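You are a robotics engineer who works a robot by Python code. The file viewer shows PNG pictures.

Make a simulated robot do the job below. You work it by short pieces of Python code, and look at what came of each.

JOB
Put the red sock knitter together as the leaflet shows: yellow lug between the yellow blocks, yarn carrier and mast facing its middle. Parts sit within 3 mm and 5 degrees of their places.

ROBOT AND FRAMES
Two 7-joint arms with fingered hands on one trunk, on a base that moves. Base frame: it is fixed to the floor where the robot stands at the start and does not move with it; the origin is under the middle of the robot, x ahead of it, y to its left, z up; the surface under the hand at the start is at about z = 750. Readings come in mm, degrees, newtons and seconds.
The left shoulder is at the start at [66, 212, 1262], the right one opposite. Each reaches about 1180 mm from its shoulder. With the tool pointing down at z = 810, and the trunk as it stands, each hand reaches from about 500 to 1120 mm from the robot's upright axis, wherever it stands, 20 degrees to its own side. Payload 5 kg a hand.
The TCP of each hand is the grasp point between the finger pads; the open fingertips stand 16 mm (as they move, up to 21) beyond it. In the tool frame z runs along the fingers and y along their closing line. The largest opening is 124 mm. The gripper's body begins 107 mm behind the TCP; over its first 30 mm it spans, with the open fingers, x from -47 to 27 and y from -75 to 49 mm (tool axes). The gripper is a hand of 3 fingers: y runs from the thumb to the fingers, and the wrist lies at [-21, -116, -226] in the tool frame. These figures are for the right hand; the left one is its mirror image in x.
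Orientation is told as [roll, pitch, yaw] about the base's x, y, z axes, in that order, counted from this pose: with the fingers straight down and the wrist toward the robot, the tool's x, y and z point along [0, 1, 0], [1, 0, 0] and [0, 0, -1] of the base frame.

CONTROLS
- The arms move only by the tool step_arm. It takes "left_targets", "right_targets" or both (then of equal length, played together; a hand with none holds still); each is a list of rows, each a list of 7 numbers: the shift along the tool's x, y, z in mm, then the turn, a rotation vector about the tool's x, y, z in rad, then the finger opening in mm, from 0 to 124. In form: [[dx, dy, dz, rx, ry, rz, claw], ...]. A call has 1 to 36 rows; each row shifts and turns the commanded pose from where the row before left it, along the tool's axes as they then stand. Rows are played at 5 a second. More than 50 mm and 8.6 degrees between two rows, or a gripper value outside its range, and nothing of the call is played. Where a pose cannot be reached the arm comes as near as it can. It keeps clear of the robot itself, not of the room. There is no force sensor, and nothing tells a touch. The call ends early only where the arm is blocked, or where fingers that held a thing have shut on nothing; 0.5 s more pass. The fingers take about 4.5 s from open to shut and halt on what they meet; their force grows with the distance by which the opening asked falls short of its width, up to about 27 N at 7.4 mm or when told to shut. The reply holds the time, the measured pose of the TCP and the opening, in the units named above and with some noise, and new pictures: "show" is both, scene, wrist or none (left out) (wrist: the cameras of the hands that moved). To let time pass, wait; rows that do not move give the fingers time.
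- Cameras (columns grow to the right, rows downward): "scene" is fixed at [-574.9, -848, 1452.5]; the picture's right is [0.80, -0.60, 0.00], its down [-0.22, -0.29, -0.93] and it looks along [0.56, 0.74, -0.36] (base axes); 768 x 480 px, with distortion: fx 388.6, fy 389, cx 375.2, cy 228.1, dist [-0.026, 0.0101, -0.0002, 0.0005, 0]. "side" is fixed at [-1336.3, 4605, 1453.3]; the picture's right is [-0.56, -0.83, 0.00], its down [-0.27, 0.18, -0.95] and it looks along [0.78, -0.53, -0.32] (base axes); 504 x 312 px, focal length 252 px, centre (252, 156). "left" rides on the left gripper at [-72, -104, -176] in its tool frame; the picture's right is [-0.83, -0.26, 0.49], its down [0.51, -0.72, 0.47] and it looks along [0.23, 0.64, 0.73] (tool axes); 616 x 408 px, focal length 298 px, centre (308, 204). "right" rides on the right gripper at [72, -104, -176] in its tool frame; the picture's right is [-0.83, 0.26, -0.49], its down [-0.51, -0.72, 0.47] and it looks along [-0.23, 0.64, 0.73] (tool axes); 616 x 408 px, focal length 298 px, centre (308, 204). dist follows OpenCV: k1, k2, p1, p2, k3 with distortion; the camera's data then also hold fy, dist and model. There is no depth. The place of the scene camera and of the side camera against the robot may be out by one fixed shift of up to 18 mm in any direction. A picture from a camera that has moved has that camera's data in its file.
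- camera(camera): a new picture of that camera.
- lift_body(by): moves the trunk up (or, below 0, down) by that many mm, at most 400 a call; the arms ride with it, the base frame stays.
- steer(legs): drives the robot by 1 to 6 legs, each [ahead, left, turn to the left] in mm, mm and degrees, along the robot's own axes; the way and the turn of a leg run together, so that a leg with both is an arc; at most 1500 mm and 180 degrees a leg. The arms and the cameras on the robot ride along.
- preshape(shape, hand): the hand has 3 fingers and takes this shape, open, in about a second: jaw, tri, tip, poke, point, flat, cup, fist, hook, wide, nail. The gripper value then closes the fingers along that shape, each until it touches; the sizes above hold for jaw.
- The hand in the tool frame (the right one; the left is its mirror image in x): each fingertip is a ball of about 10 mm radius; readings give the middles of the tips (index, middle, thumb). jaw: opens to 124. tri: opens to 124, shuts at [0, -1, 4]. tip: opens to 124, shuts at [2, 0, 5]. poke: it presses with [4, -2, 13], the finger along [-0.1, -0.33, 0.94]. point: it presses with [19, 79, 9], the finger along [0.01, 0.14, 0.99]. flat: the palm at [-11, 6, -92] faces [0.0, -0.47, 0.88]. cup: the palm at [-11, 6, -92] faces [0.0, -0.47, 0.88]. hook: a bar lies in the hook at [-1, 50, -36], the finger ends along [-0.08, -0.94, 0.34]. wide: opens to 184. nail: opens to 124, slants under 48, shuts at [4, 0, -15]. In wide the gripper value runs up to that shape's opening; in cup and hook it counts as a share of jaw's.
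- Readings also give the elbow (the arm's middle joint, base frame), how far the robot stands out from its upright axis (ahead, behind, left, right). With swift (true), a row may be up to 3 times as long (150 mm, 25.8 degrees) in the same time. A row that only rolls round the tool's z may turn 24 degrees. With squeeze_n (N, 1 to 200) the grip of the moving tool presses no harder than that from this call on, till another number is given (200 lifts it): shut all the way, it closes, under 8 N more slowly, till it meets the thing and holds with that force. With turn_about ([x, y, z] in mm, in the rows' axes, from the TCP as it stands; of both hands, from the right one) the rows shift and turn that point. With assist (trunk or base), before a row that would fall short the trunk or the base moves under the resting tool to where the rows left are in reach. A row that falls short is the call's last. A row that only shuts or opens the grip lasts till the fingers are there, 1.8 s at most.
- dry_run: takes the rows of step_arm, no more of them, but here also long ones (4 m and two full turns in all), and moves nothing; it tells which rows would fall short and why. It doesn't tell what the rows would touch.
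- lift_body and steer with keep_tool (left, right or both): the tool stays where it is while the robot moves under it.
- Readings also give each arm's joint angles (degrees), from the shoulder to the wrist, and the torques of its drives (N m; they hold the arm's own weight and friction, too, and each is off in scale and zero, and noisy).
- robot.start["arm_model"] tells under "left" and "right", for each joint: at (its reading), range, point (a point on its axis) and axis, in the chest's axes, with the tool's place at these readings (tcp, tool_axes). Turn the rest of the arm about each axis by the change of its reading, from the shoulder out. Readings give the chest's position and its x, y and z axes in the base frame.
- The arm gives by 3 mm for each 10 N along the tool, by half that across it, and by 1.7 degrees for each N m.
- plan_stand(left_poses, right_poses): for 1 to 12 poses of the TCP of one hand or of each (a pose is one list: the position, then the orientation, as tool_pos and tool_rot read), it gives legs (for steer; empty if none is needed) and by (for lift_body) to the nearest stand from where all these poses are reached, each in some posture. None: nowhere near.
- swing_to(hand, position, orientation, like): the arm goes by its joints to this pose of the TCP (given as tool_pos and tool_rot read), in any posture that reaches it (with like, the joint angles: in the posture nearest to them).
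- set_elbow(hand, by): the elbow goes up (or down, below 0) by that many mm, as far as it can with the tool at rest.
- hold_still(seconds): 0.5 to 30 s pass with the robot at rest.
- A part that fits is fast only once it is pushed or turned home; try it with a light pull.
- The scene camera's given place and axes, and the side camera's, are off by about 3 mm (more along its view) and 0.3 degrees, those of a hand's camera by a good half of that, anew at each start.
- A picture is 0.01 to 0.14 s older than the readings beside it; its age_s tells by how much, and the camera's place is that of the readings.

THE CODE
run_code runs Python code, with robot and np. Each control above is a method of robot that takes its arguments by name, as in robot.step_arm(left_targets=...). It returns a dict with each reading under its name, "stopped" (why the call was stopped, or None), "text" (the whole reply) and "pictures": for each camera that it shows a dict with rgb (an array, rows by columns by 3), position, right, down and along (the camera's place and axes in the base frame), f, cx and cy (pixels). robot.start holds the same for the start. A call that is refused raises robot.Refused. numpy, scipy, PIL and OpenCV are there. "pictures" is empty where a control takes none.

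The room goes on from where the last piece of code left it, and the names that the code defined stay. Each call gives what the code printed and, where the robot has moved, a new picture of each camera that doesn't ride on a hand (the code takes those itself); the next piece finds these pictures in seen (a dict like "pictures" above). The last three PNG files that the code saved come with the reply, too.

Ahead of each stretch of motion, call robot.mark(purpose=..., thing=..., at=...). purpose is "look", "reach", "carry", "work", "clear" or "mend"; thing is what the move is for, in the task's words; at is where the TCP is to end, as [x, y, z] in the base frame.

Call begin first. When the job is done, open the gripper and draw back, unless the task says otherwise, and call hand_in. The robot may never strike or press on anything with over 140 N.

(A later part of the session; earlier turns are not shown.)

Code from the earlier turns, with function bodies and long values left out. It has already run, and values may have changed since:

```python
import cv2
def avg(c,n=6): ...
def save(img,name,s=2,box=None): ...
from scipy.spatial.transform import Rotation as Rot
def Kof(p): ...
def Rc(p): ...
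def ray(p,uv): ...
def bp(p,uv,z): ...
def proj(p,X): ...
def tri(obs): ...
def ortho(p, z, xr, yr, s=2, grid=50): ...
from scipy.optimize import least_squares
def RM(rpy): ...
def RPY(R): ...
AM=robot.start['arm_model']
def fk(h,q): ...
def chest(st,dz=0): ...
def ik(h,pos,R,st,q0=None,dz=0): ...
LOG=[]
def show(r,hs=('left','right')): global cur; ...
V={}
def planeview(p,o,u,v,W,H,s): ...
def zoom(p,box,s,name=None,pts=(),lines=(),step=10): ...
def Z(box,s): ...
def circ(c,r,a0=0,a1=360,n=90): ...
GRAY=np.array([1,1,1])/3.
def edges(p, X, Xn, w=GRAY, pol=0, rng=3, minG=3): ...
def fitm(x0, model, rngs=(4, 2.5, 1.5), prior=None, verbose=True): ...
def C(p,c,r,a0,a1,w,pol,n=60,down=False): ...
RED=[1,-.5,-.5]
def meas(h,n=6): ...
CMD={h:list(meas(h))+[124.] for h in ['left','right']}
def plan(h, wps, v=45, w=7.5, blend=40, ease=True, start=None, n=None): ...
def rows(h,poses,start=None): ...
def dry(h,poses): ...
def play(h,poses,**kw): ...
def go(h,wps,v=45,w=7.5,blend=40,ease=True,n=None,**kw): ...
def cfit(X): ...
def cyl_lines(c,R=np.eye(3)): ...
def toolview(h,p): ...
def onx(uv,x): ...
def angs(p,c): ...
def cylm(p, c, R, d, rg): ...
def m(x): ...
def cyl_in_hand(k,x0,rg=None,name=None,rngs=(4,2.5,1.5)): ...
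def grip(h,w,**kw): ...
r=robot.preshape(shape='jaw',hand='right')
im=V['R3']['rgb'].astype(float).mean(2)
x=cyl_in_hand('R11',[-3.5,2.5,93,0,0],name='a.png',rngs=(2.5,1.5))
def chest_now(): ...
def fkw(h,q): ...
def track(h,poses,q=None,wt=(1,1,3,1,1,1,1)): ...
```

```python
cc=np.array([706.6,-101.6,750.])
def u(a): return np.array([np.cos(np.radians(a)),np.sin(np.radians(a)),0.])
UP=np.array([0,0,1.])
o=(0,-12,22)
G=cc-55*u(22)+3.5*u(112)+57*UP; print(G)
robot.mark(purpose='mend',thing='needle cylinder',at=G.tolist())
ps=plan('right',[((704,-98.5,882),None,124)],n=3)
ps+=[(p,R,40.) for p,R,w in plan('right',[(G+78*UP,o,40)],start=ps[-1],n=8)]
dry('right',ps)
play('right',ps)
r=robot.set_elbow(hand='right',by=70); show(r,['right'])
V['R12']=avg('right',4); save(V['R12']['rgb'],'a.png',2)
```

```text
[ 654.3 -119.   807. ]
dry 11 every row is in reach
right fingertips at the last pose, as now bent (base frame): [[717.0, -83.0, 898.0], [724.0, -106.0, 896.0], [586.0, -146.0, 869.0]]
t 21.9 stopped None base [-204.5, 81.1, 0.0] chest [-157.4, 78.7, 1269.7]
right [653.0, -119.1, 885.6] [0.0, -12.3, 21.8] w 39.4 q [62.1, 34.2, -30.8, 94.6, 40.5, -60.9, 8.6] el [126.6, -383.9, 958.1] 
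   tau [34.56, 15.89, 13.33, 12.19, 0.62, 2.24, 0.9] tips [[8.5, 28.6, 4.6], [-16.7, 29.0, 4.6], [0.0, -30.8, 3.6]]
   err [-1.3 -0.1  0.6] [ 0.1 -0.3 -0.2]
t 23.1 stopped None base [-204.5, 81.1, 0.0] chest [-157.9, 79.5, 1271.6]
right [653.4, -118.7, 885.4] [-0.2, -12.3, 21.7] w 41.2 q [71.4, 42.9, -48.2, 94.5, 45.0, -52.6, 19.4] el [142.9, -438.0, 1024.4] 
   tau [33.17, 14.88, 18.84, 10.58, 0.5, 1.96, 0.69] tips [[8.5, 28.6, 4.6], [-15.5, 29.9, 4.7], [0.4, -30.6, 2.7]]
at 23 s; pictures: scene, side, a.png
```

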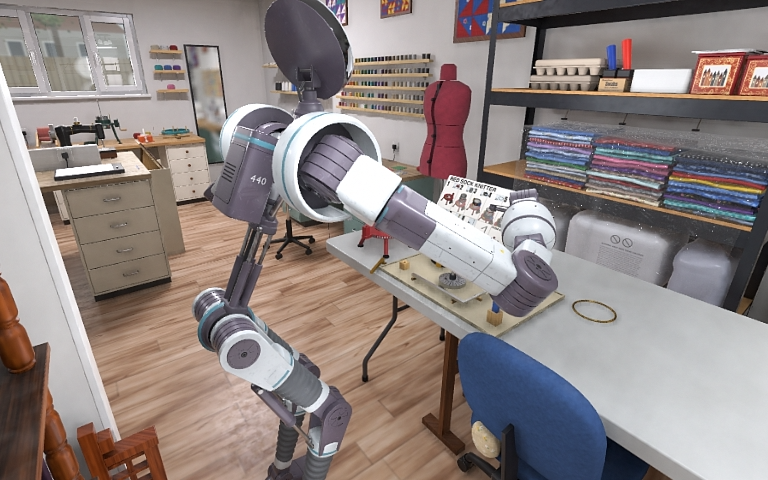

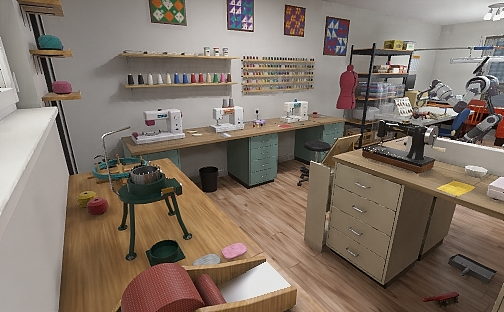

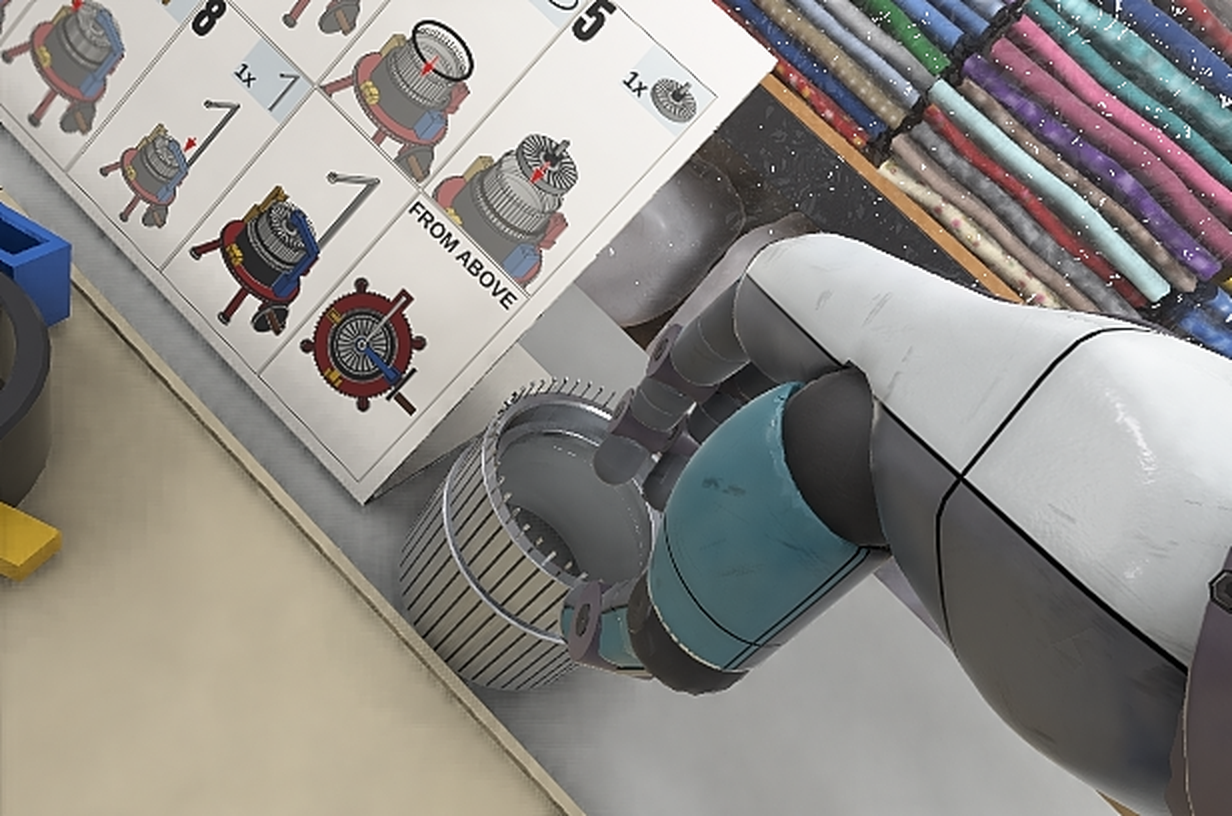

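```python
zoom(V['R12'],(180,170,350,360),5,'a.png',lines=cyl_lines(cc))
go('right',[(G,None,40)],v=28)
V['R13']=avg('right',4)
r=grip('right',0)
V['R14']=avg('right',4)
zoom(V['R13'],(180,130,390,360),4,'b.png',lines=cyl_lines(cc));zoom(V['R14'],(180,130,390,360),4,'c.png',lines=cyl_lines(cc))
```

```text
t 24.5 stopped None base [-204.5, 81.1, 0.0] chest [-157.8, 79.6, 1271.6]
right [653.8, -118.3, 808.7] [0.0, -12.3, 21.8] w 41.2 q [66.8, 40.9, -48.8, 89.9, 41.9, -46.2, 18.1] el [130.3, -425.2, 996.8] 
   tau [31.7, 15.99, 15.43, 9.38, 0.29, 2.16, 0.76] tips [[8.5, 28.6, 4.6], [-15.5, 29.9, 4.7], [0.4, -30.6, 2.7]]
   err [-0.5  0.7  1.7] [ 0.1 -0.3 -0.2]
t 26.6 stopped None base [-204.5, 81.1, 0.0] chest [-157.7, 79.5, 1271.6]
right [652.5, -117.7, 807.7] [0.1, -11.7, 21.6] w 6.2 q [66.9, 40.8, -48.9, 89.8, 42.0, -46.6, 18.1] el [130.6, -424.6, 994.7] 
   tau [33.14, 14.68, 15.21, 11.27, 0.71, 2.34, 0.46] tips [[8.9, 8.9, 4.6], [-15.2, 11.1, 3.7], [-0.1, -16.3, 3.1]]
   err [-1.8  1.3  0.7] [-0.   0.3 -0.4]
at 27 s; pictures: scene, side, a.png, b.png, c.png
```

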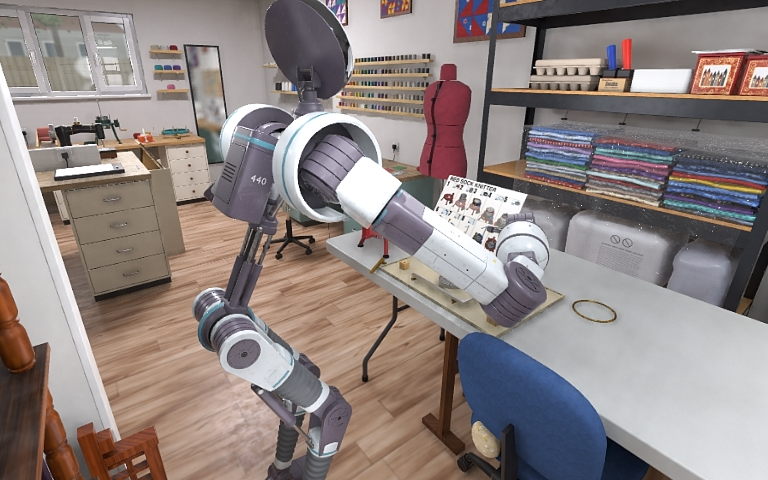

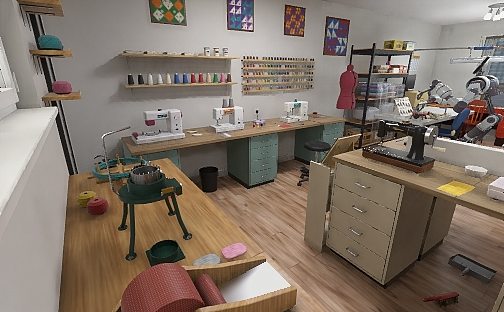

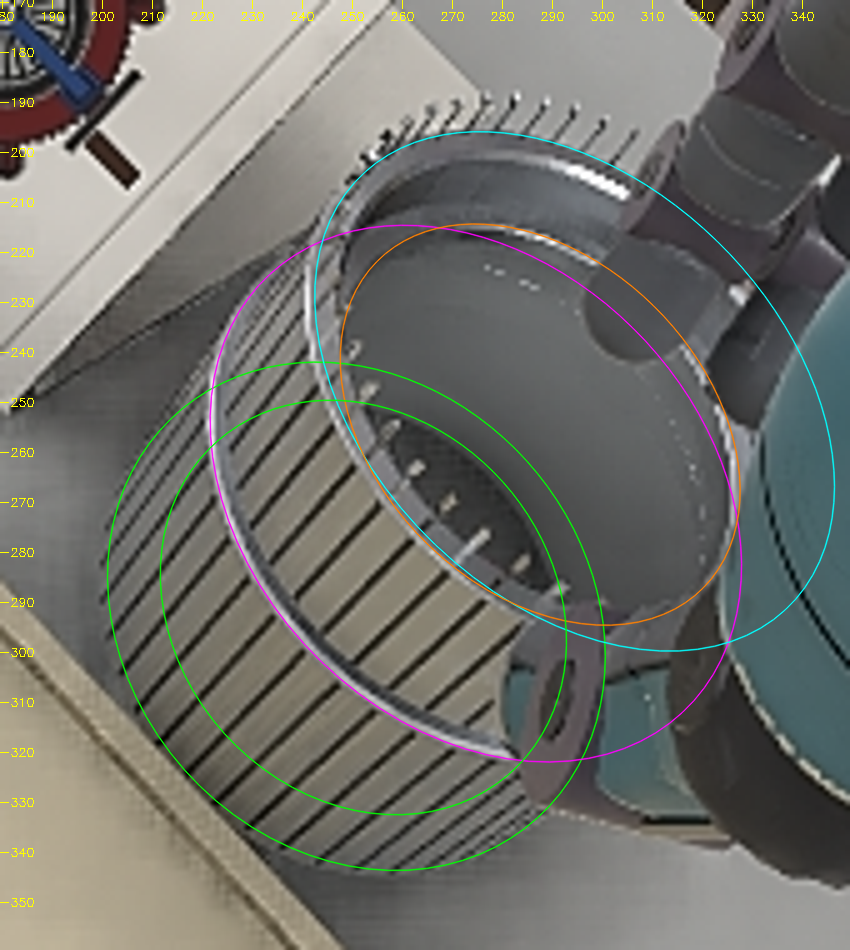

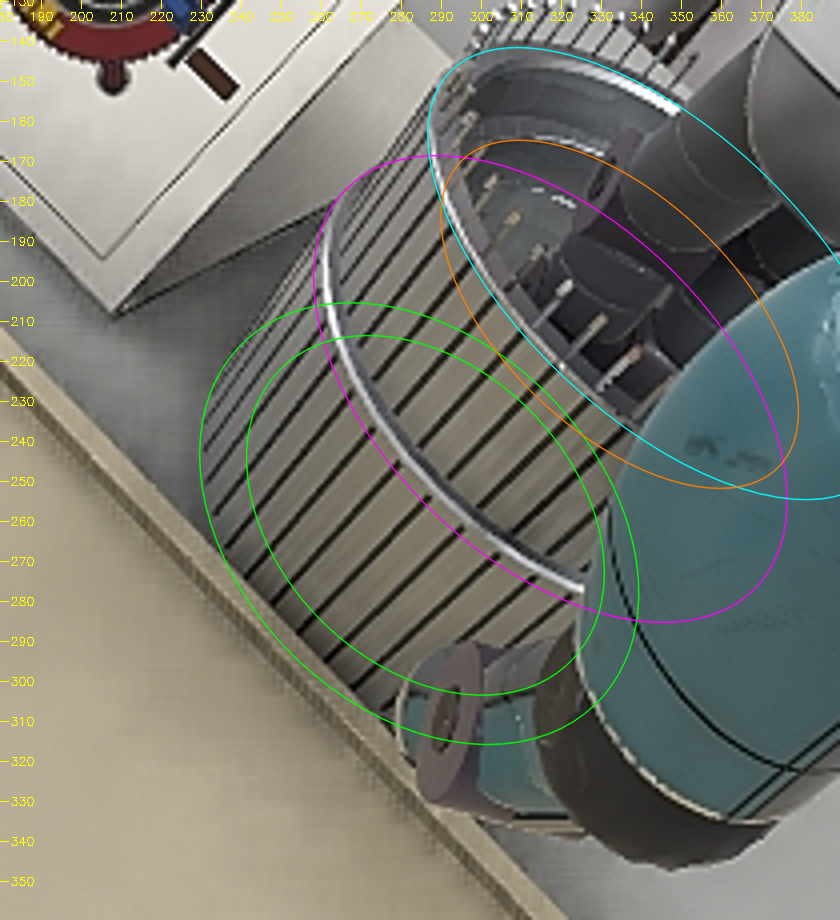

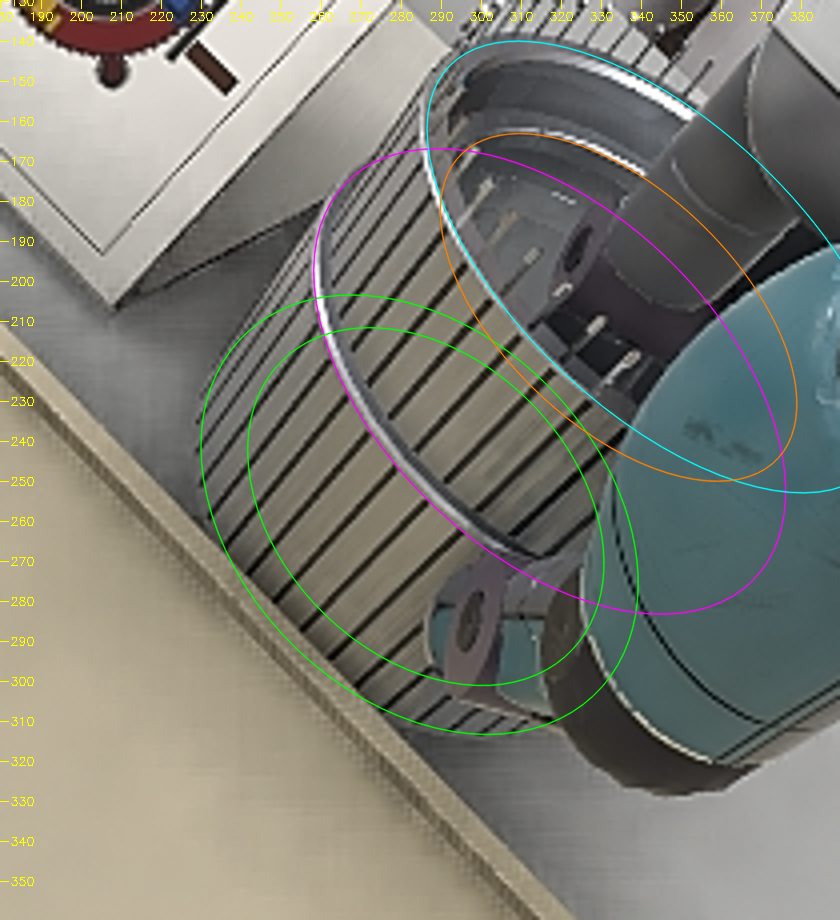

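```python
robot.mark(purpose='carry',thing='needle cylinder',at=[383,351,894])
go('right',[(G+[2,0,28],None,None)],n=4)
V['R15']=avg('right',4)
def flow(a,b,box):
    x0,y0,x1,y1=box; A=cv2.cvtColor(V[a]['rgb'],cv2.COLOR_RGB2GRAY);B=cv2.cvtColor(V[b]['rgb'],cv2.COLOR_RGB2GRAY)
    return cv2.phaseCorrelate(A[y0:y1,x0:x1].astype(float),B[y0:y1,x0:x1].astype(float))
Rt=RM((0.1,-11.8,21.7)); ct=Rt.T@(cc-np.array([653,-118,808]))
zoom(toolview('right',V['R15']),(180,130,390,360),5,'a.png',lines=cyl_lines(ct,Rt.T))
```

```text
t 27.9 stopped None base [-204.5, 81.1, 0.0] chest [-156.4, 78.9, 1270.0]
right [656.3, -117.6, 835.6] [0.0, -11.8, 21.7] w 6.0 q [69.2, 41.6, -49.4, 91.1, 43.4, -48.6, 18.6] el [138.5, -430.1, 1013.1] 
   tau [40.12, 15.22, 20.23, 13.01, 0.25, 3.27, 0.75] tips [[7.5, 7.2, 4.0], [-16.3, 11.7, 5.0], [-0.9, -15.8, 3.2]]
   err [0.  1.4 0.6] [-0.1  0.2 -0.3]
at 28 s; pictures: scene, side, a.png
```

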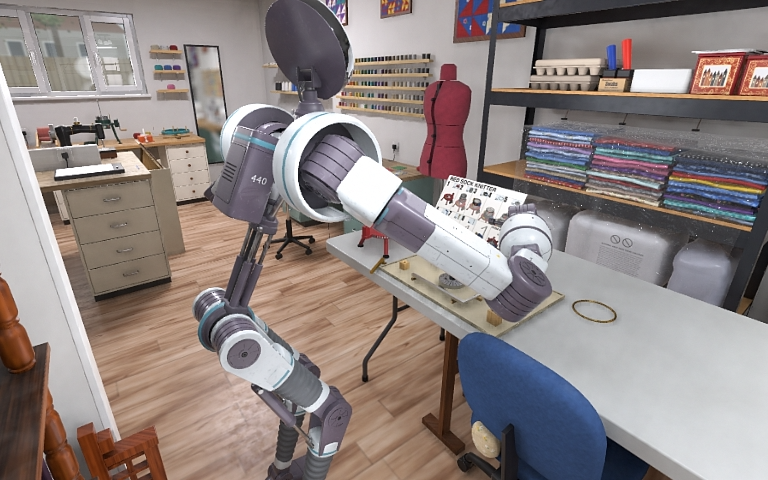

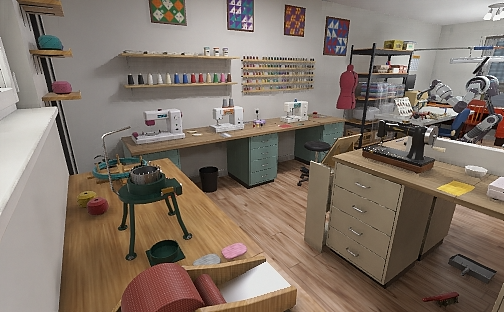

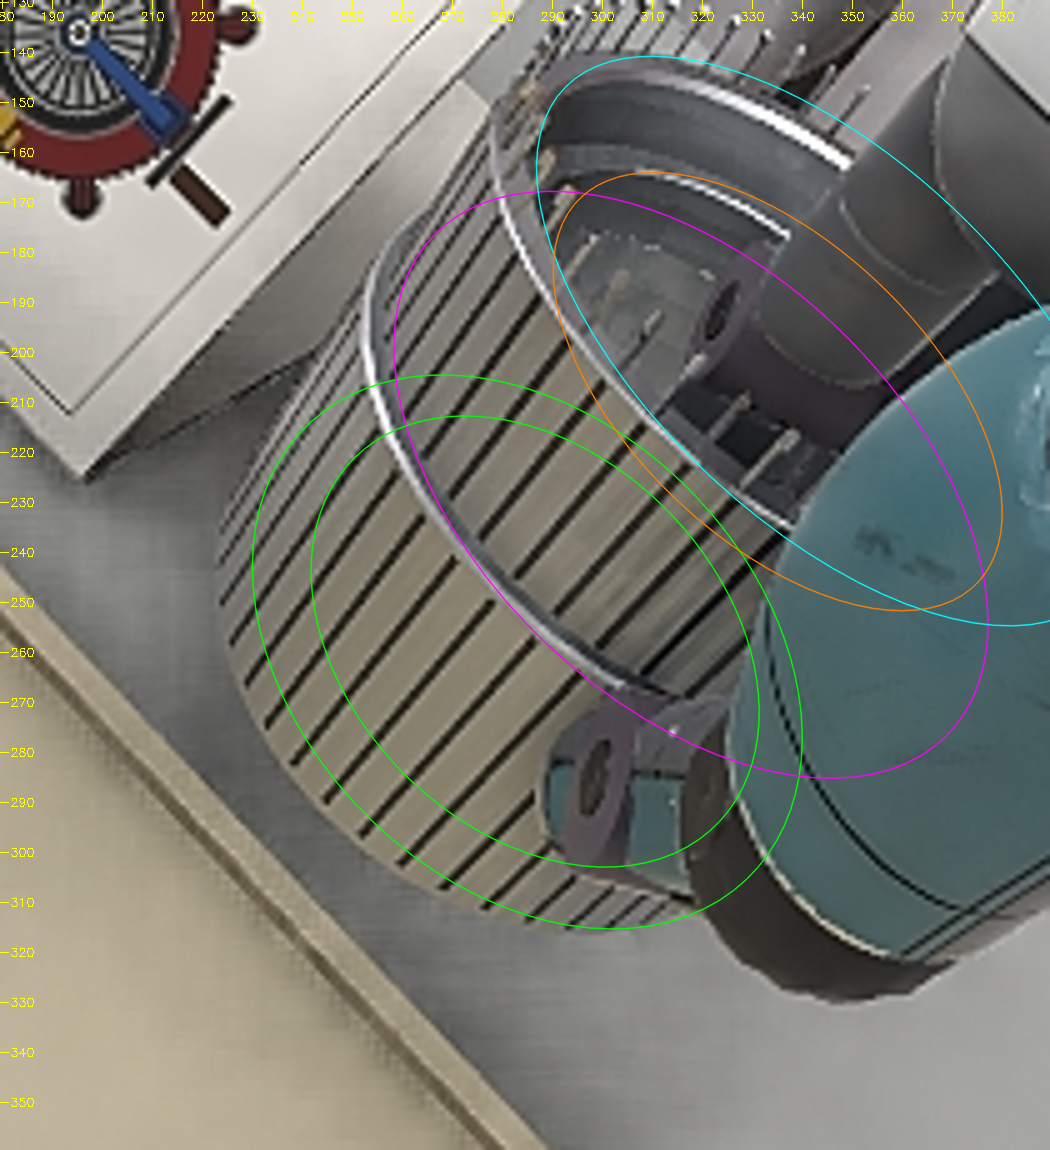

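```python
ps=plan('right',[((590,-110,880),None,None),((540,-70,935),(0,-12,24),None)],v=30)
play('right',ps)
V['R16']=avg('right',4)
print(flow('R15','R16',(245,190,310,270)),flow('R15','R16',(280,135,340,185)))
zoom(toolview('right',V['R16']),(180,130,390,360),5,'a.png',lines=cyl_lines(ct,Rt.T)); save(V['R16']['rgb'],'b.png',2)
```

```text
t 30.7 stopped None base [-204.5, 81.1, 0.0] chest [-155.6, 78.8, 1270.4]
right [537.9, -69.1, 936.2] [-0.1, -12.1, 23.9] w 6.0 q [67.8, 48.1, -46.6, 115.3, 40.7, -62.2, 30.6] el [110.2, -470.2, 1027.8] 
   tau [34.36, 16.46, 21.67, 9.73, -0.45, 3.69, 0.72] tips [[7.9, 8.6, 4.1], [-16.3, 11.7, 5.0], [-0.2, -15.5, 3.2]]
   err [-2.1  0.9  1.2] [-0.  -0.1 -0.1]
((-0.9715973750004636, -0.5796867830111907), 0.8188738435119092) ((-1.0415251252161966, 0.585092503370241), 0.494887631549155)
at 31 s; pictures: scene, side, a.png, b.png
```

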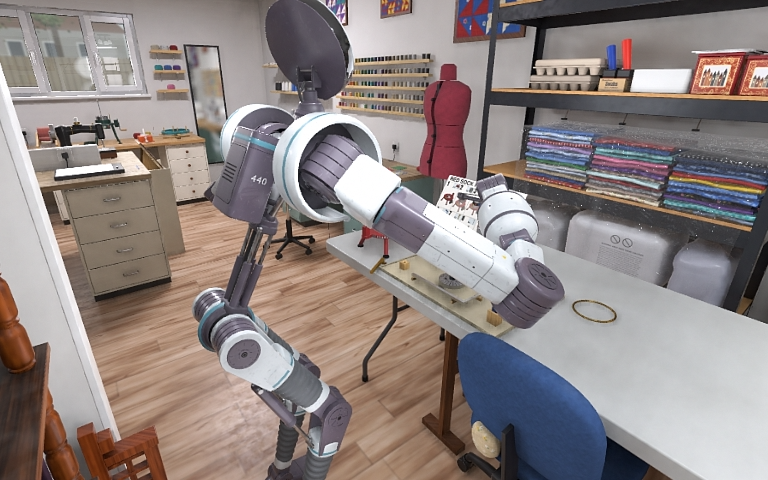

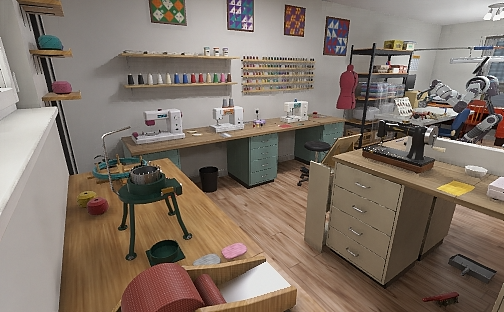

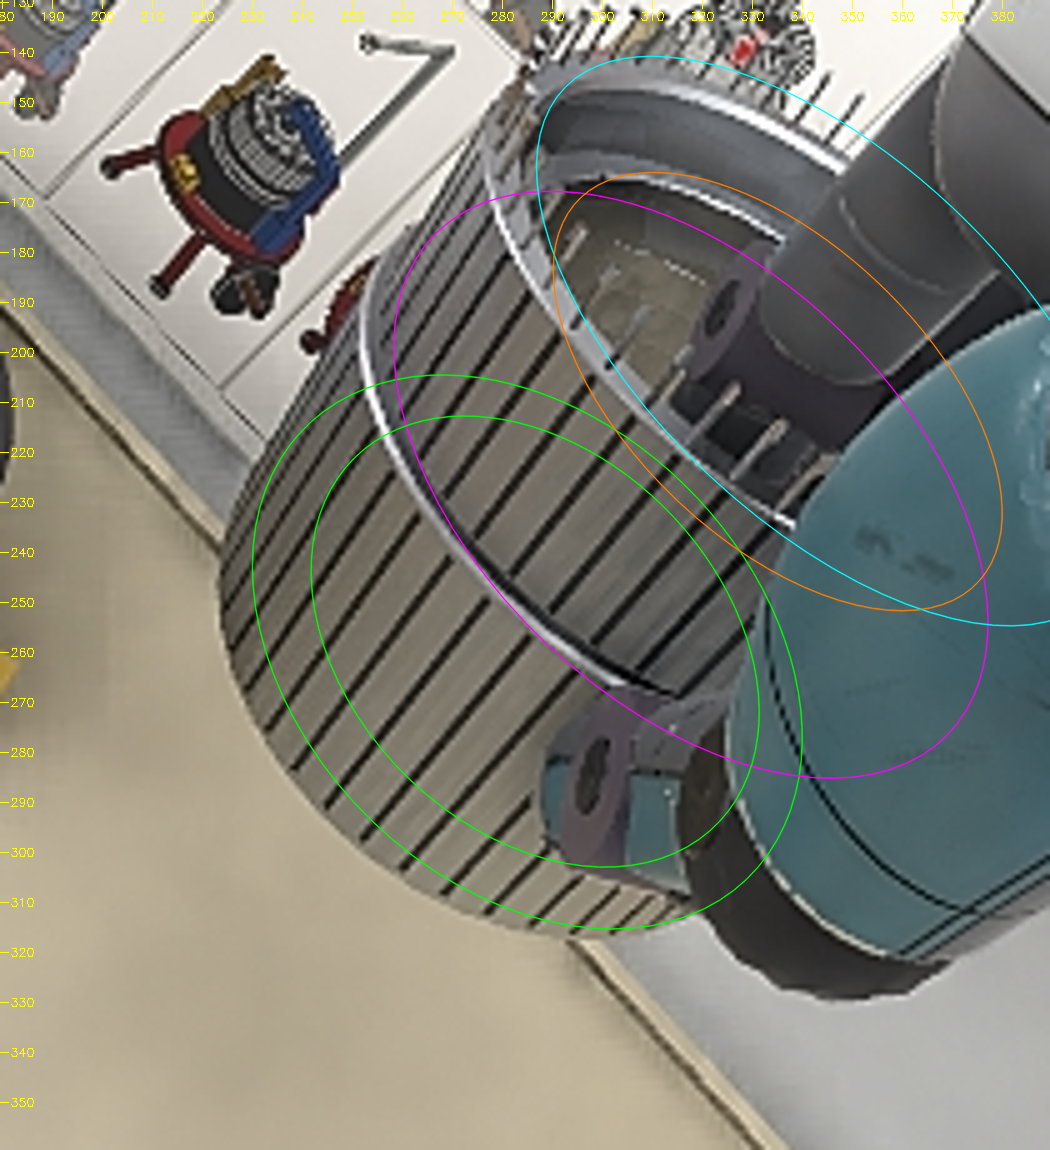

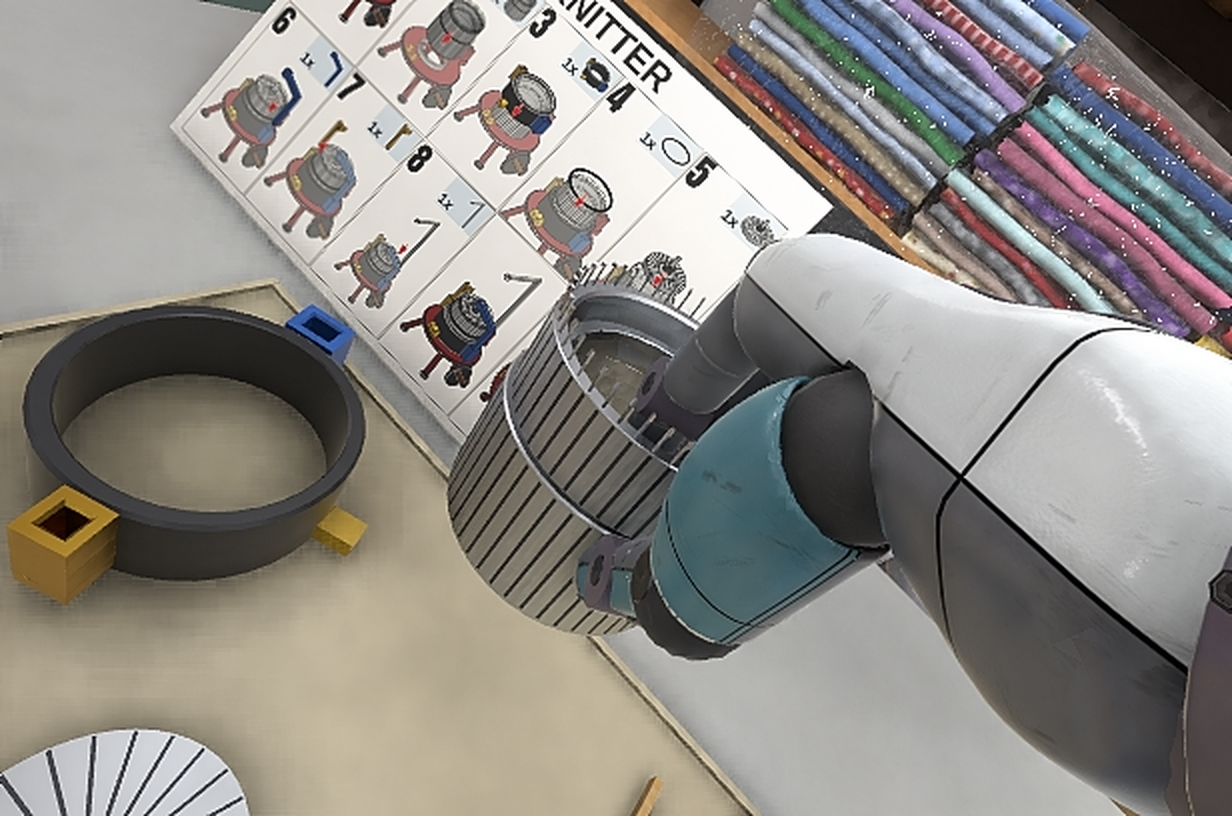

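```python
ps=plan('right',[((420,260,955),(0,-13,37),None),((385.5,348.2,932),(0,-13,40),None)],v=40)
dry('right',ps); print(track('right',ps)[-1])
play('right',ps)
def snap(n,cams='RLS',k=6):
    for c in cams:
        nm={'R':'right','L':'left','S':'scene'}[c]; p=avg(nm,k); p['log']=LOG[-1]; p['cmd']={h:list(CMD[h]) for h in CMD}; V[c+str(n)]=p
snap(17)
save(V['R17']['rgb'],'a.png',2);save(V['L17']['rgb'],'b.png',2)
```

```text
dry 14 every row is in reach
right fingertips at the last pose, as now bent (base frame): [[387.0, 361.0, 930.0], [405.0, 345.0, 930.0], [374.0, 339.0, 926.0]]
[ 59.    1.4 -54.1 113.8  11.3 -83.8  25.4]
t 33.9 stopped None base [-204.5, 81.1, 0.0] chest [-157.0, 81.3, 1269.8]
right [385.7, 348.3, 932.1] [-0.1, -13.1, 39.8] w 5.7 q [72.4, 9.2, -66.7, 113.9, 18.4, -79.4, 41.5] el [220.0, -174.1, 949.6] 
   tau [34.01, -6.21, 16.73, 14.12, -1.18, 3.22, 0.68] tips [[6.5, 8.4, 5.1], [-15.4, 11.1, 3.6], [0.7, -15.9, 3.3]]
   err [0.2 0.1 0.1] [-0.  -0.1 -0.2]
at 34 s; pictures: scene, side, a.png, b.png
```

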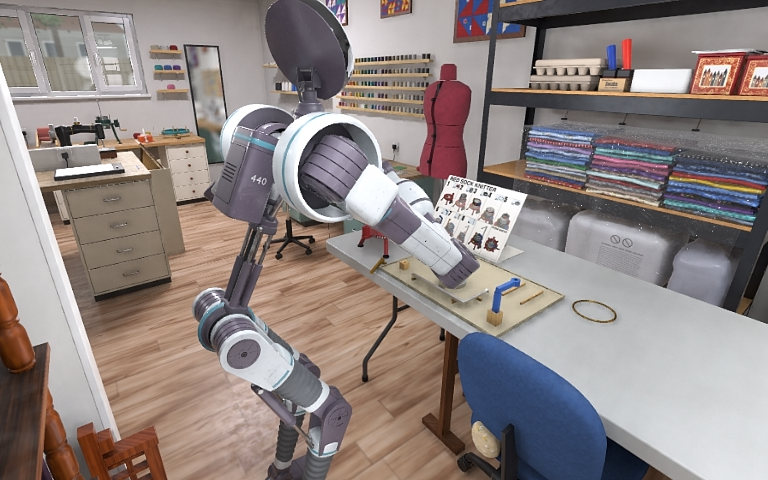

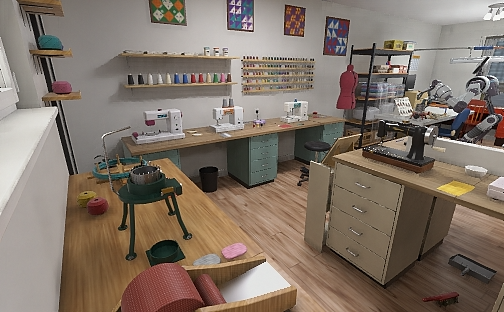

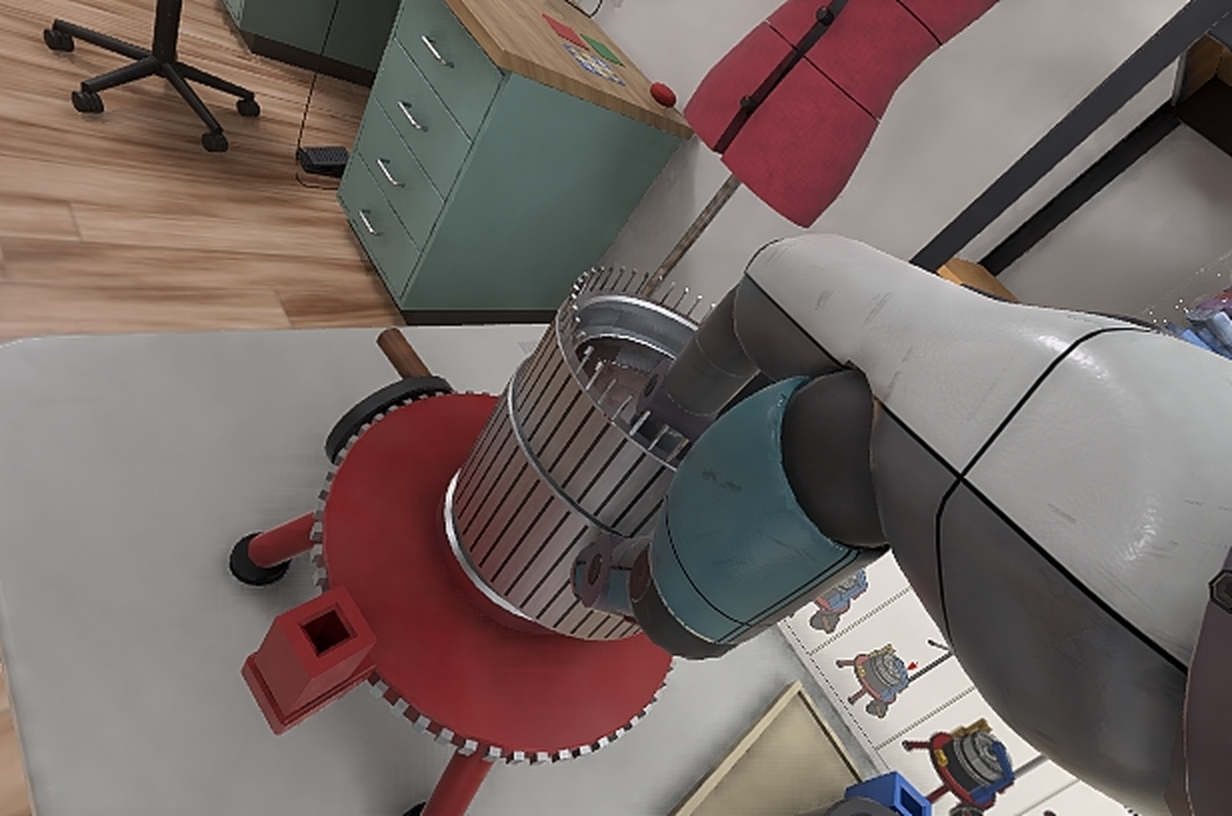

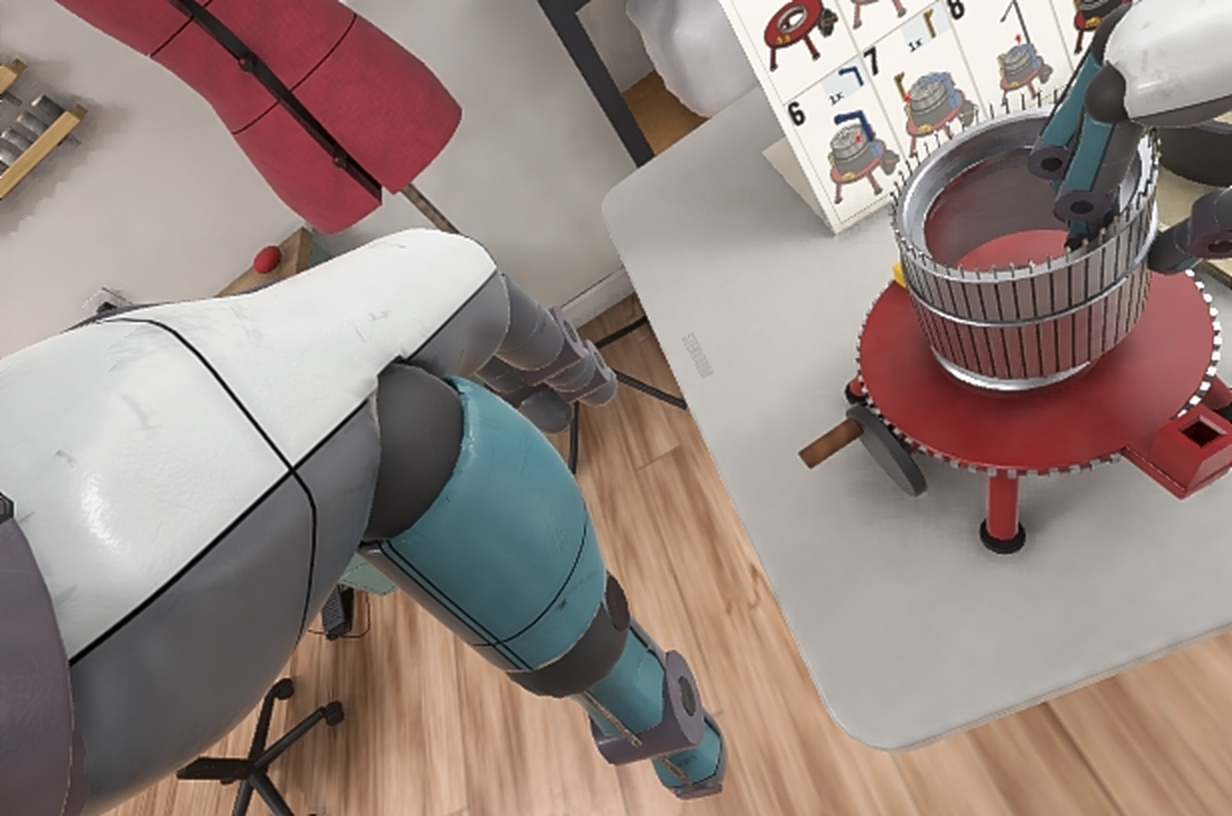

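```python
KB=np.array([424.9,385.0,835.8]); RP=97.86
def shifted(p,d): return dict(p,position=p['position']+np.array(d))
def reg(k,arcs,x0=(0,0,0),rngs=(4,2.5,1.5)):
    def m(x): return [C(V[k],KB+x,RP,a,b,RED,-1,40) for a,b in arcs]
    x=fitm(x0,m,rngs,prior=lambda x:x*0.15); V[k+'r']=shifted(V[k],-x); return x
reg('L17',[(35,170),(205,255)]); reg('R17',[(65,170),(200,295)])
def tiltR(a,b): return Rot.from_rotvec(np.radians([a,b,0])).as_matrix()
c0=np.array([424,384,873.])
zoom(V['R17r'],(150,130,390,390),4,'a.png',lines=cyl_lines(c0)+[circ(KB,RP)])
zoom(V['L17r'],(416,40,616,250),5,'b.png',lines=cyl_lines(c0)+[circ(KB,RP)])
```

```text
fit [-0.44, 0.51, 1.14] [(38, 0.15), (40, 0.13)]
fit [0.05, 2.5, 1.8] [(39, 0.15), (40, 0.37)]
at 34 s; pictures: a.png, b.png
```

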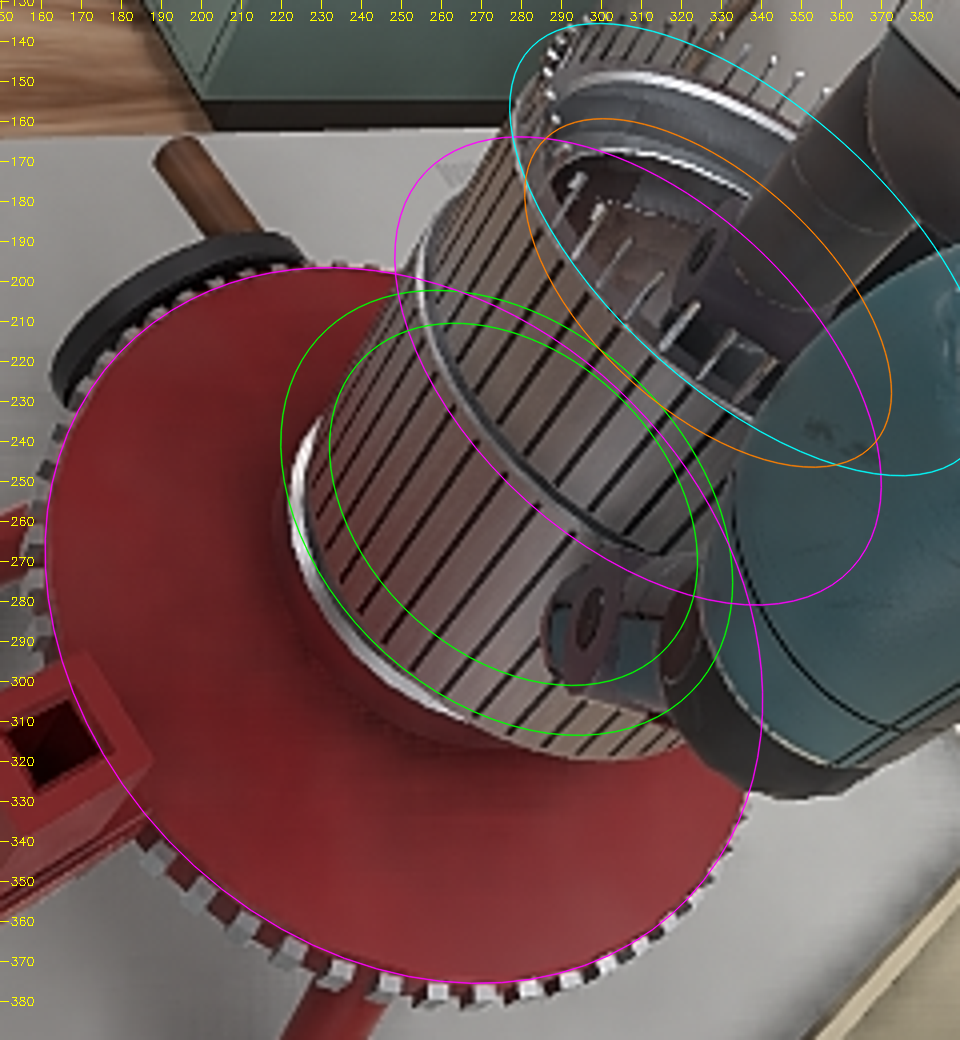

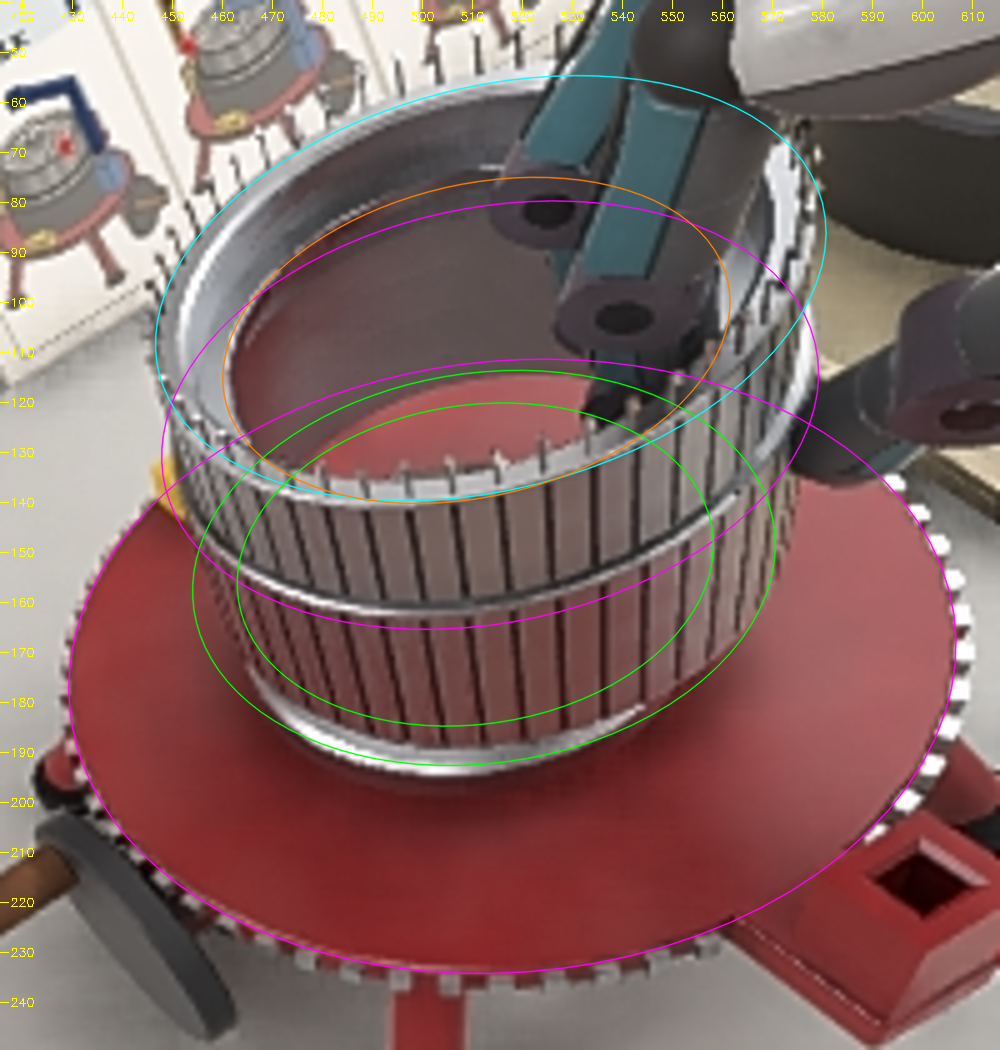

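```python
def pdist(p,X,pts):
    uv=proj(p,X); pts=np.array(pts,float); a=uv[:-1];b=uv[1:]; d=b-a
    t=(((pts[:,None]-a)*d).sum(2)/((d*d).sum(1)+1e-12)).clip(0,1); e=pts[:,None]-(a+t[...,None]*d); dd=np.linalg.norm(e,axis=2); k=dd.argmin(1); i=np.arange(len(pts))
    return dd[i,k]*np.sign(d[k,0]*e[i,k,1]-d[k,1]*e[i,k,0])
zr=Z((150,130),4);zl=Z((416,40),5)
picks=[('R17r',0,60,[zr(*a) for a in [(312,520),(341,583),(383,642),(441,698),(516,742),(600,759),(680,747)]]),
('R17r',79.3,43.9,[zr(*a) for a in [(565,163),(620,152),(690,168),(748,198)]]),
('L17r',0,60,[zl(*a) for a in [(262,680),(345,728),(440,747),(527,743),(604,725),(680,690)]]),
('L17r',0,49.9,[zl(*a) for a in [(305,462),(370,412),(450,384),(520,374),(580,377)]]),
('L17r',79.3,43.9,[zl(*a) for a in [(233,385),(262,300),(340,225),(420,187),(490,172)]]),
('L17r',96.2,56.9,[zl(*a) for a in [(153,345),(200,235),(330,138),(450,92),(290,497),(410,505),(550,483),(680,415)]])]
def f(x): return np.concatenate([pdist(V[k],circ((0,0,h),r,n=180)@tiltR(*x[3:5]).T+x[:3],pt) for k,h,r,pt in picks])
s=least_squares(f,np.r_[c0,0,0]); print(s.x,np.abs(s.fun).mean())
def CC(p,x,h,r,a0,a1,w,pol,n=50):
    Rr_=tiltR(*x[3:5]); return (p,circ((0,0,h),r,a0,a1,n)@Rr_.T+x[:3],circ((0,0,h),r+1,a0,a1,n)@Rr_.T+x[:3],w,pol)
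def mcyl(kr,kl):
    return lambda x:[CC(V[kr],x,0,60,110,235,None,0),CC(V[kr],x,79.3,43.9,10,80,GRAY,1),CC(V[kl],x,0,60,105,175,None,0),CC(V[kl],x,0,49.9,-50,15,RED,-1),CC(V[kl],x,79.3,43.9,-20,80,GRAY,1),CC(V[kl],x,96.2,56.9,-20,60,GRAY,0),CC(V[kl],x,96.2,56.9,100,200,GRAY,-1)]
m=mcyl('R17r','L17r'); xcy=fitm(s.x,m,(2,1.5))
zoom(V['R17r'],(150,130,390,390),4,'a.png',lines=[a[1] for a in m(xcy)[:2]])
zoom(V['L17r'],(416,40,616,250),5,'b.png',lines=[a[1] for a in m(xcy)[2:]])
```

```text
[428.9 375.5 868.9  -4.4  -0.7] 0.5429681064182761
fit [429.0, 375.28, 869.05, -4.65, -0.61] [(40, 0.69), (32, 0.12), (45, 0.39), (50, 0.11), (49, 0.13), (43, 0.37), (46, 0.49)]
at 34 s; pictures: a.png, b.png
```

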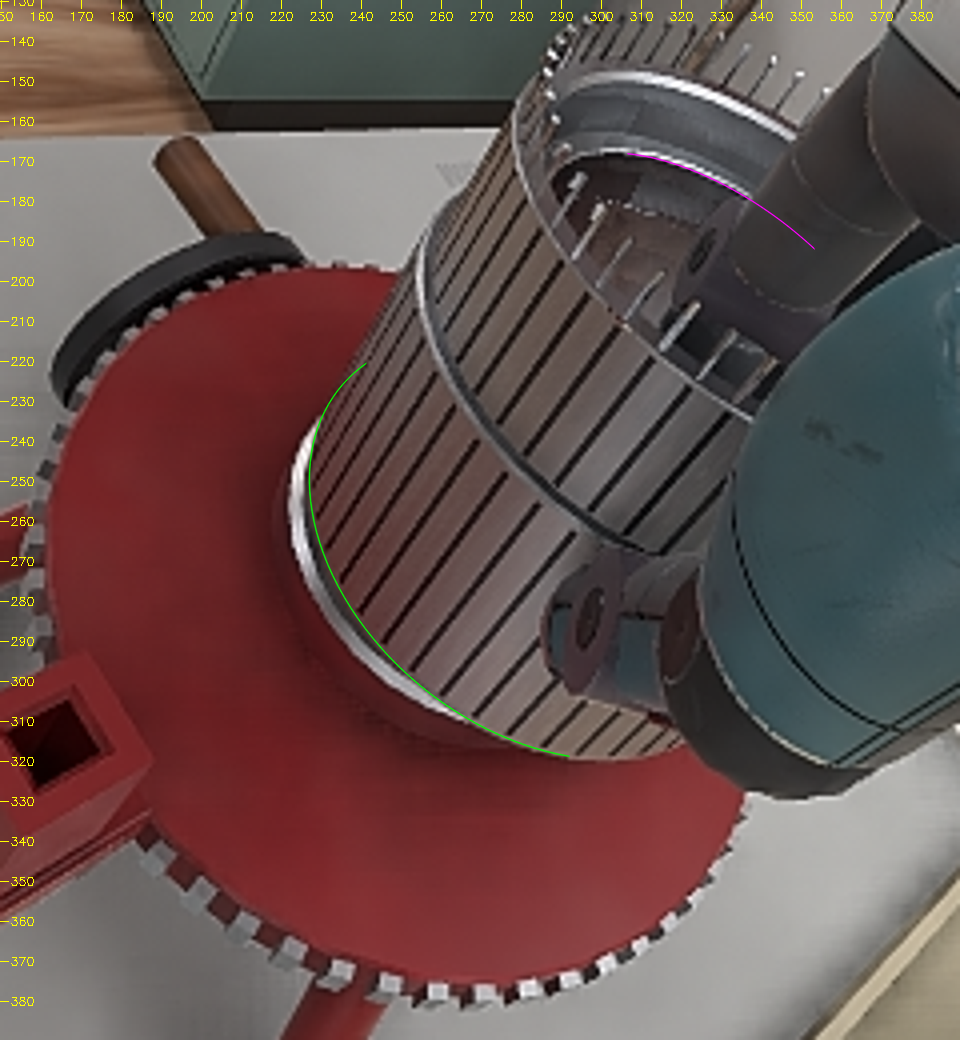

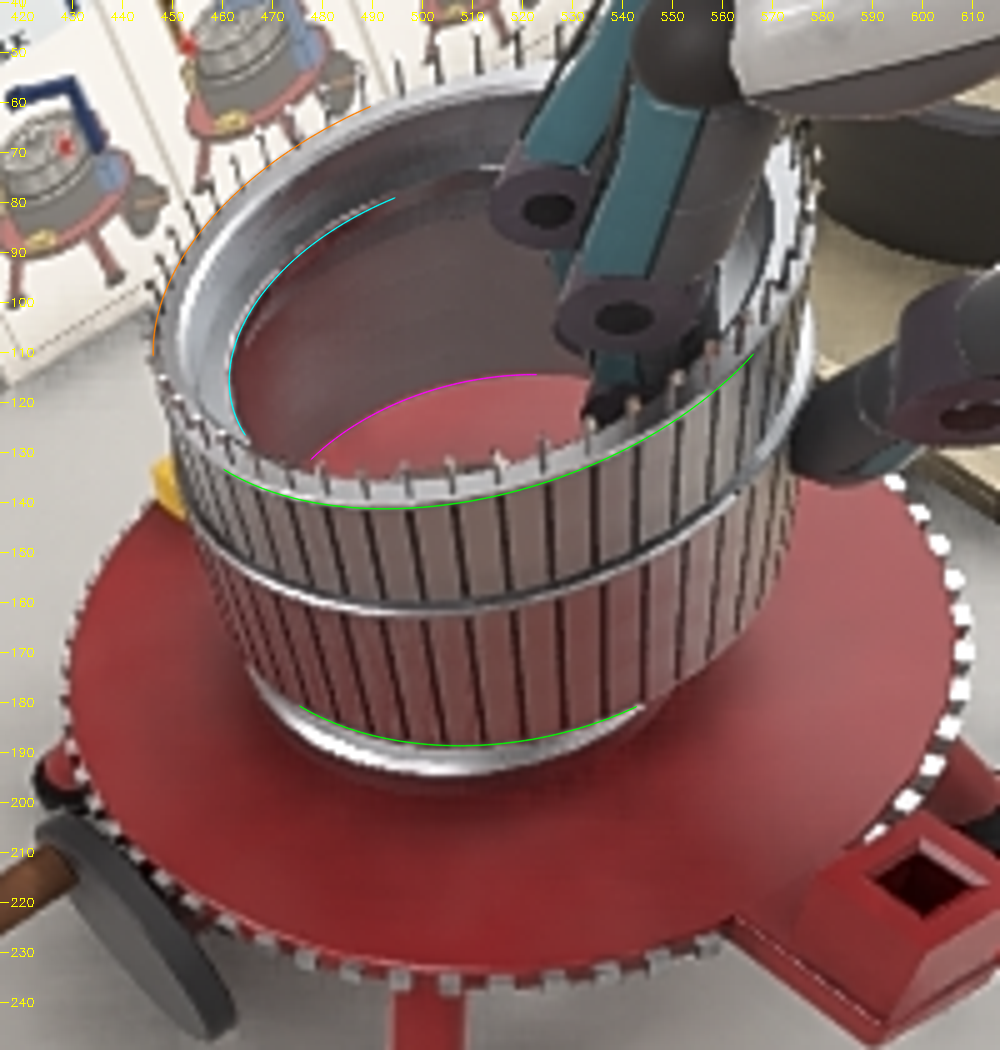

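```python
def correct(h,c,dR,target):
    p,R,w=CMD[h]; return (np.array(target)+dR@(p-c),dR@R,w)
tg=correct('right',xcy[:3],tiltR(*xcy[3:5]).T,[KB[0],KB[1],856])
print(tg[0],RPY(tg[1]))
go('right',[tg],n=5)
snap(18,'RL')
reg('L18',[(35,170),(205,265)]); reg('R18',[(70,170),(200,290)],x0=(0,2.5,1.8))
m=mcyl('R18r','L18r'); xcy=fitm([KB[0],KB[1],856,0,0],m,(3,2,1.5))
zoom(V['R18r'],(150,130,390,390),4,'a.png',lines=[a[1] for a in m(xcy)[:2]]+[circ(KB,RP)])
zoom(V['L18r'],(416,40,616,250),5,'b.png',lines=[a[1] for a in m(xcy)[2:]]+[circ(KB,RP)])
```

```text
[382.1 352.9 917. ] [  4.1 -15.5  39. ]
t 35.5 stopped None base [-204.5, 81.1, 0.0] chest [-157.1, 81.0, 1269.8]
right [381.9, 354.3, 917.3] [4.0, -15.5, 39.0] w 5.8 q [69.2, 10.2, -66.1, 113.9, 16.9, -74.1, 42.8] el [204.9, -187.3, 925.7] 
   tau [31.17, -7.15, 14.85, 14.54, -1.23, 3.62, 0.66] tips [[6.5, 8.4, 5.1], [-15.4, 11.1, 3.6], [0.7, -15.9, 3.3]]
   err [-0.2  1.4  0.3] [-0.1 -0.1 -0. ]
fit [-0.62, 0.64, 1.09] [(38, 0.19), (30, 0.25)]
fit [-1.39, 1.1, 3.73] [(36, 0.13), (40, 0.25)]
fit [424.35, 386.94, 856.67, -0.28, 0.28] [(48, 0.66), (32, 0.16), (46, 0.5), (48, 0.22), (50, 0.11), (40, 0.41), (47, 0.37)]
at 36 s; pictures: scene, side, a.png, b.png
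```

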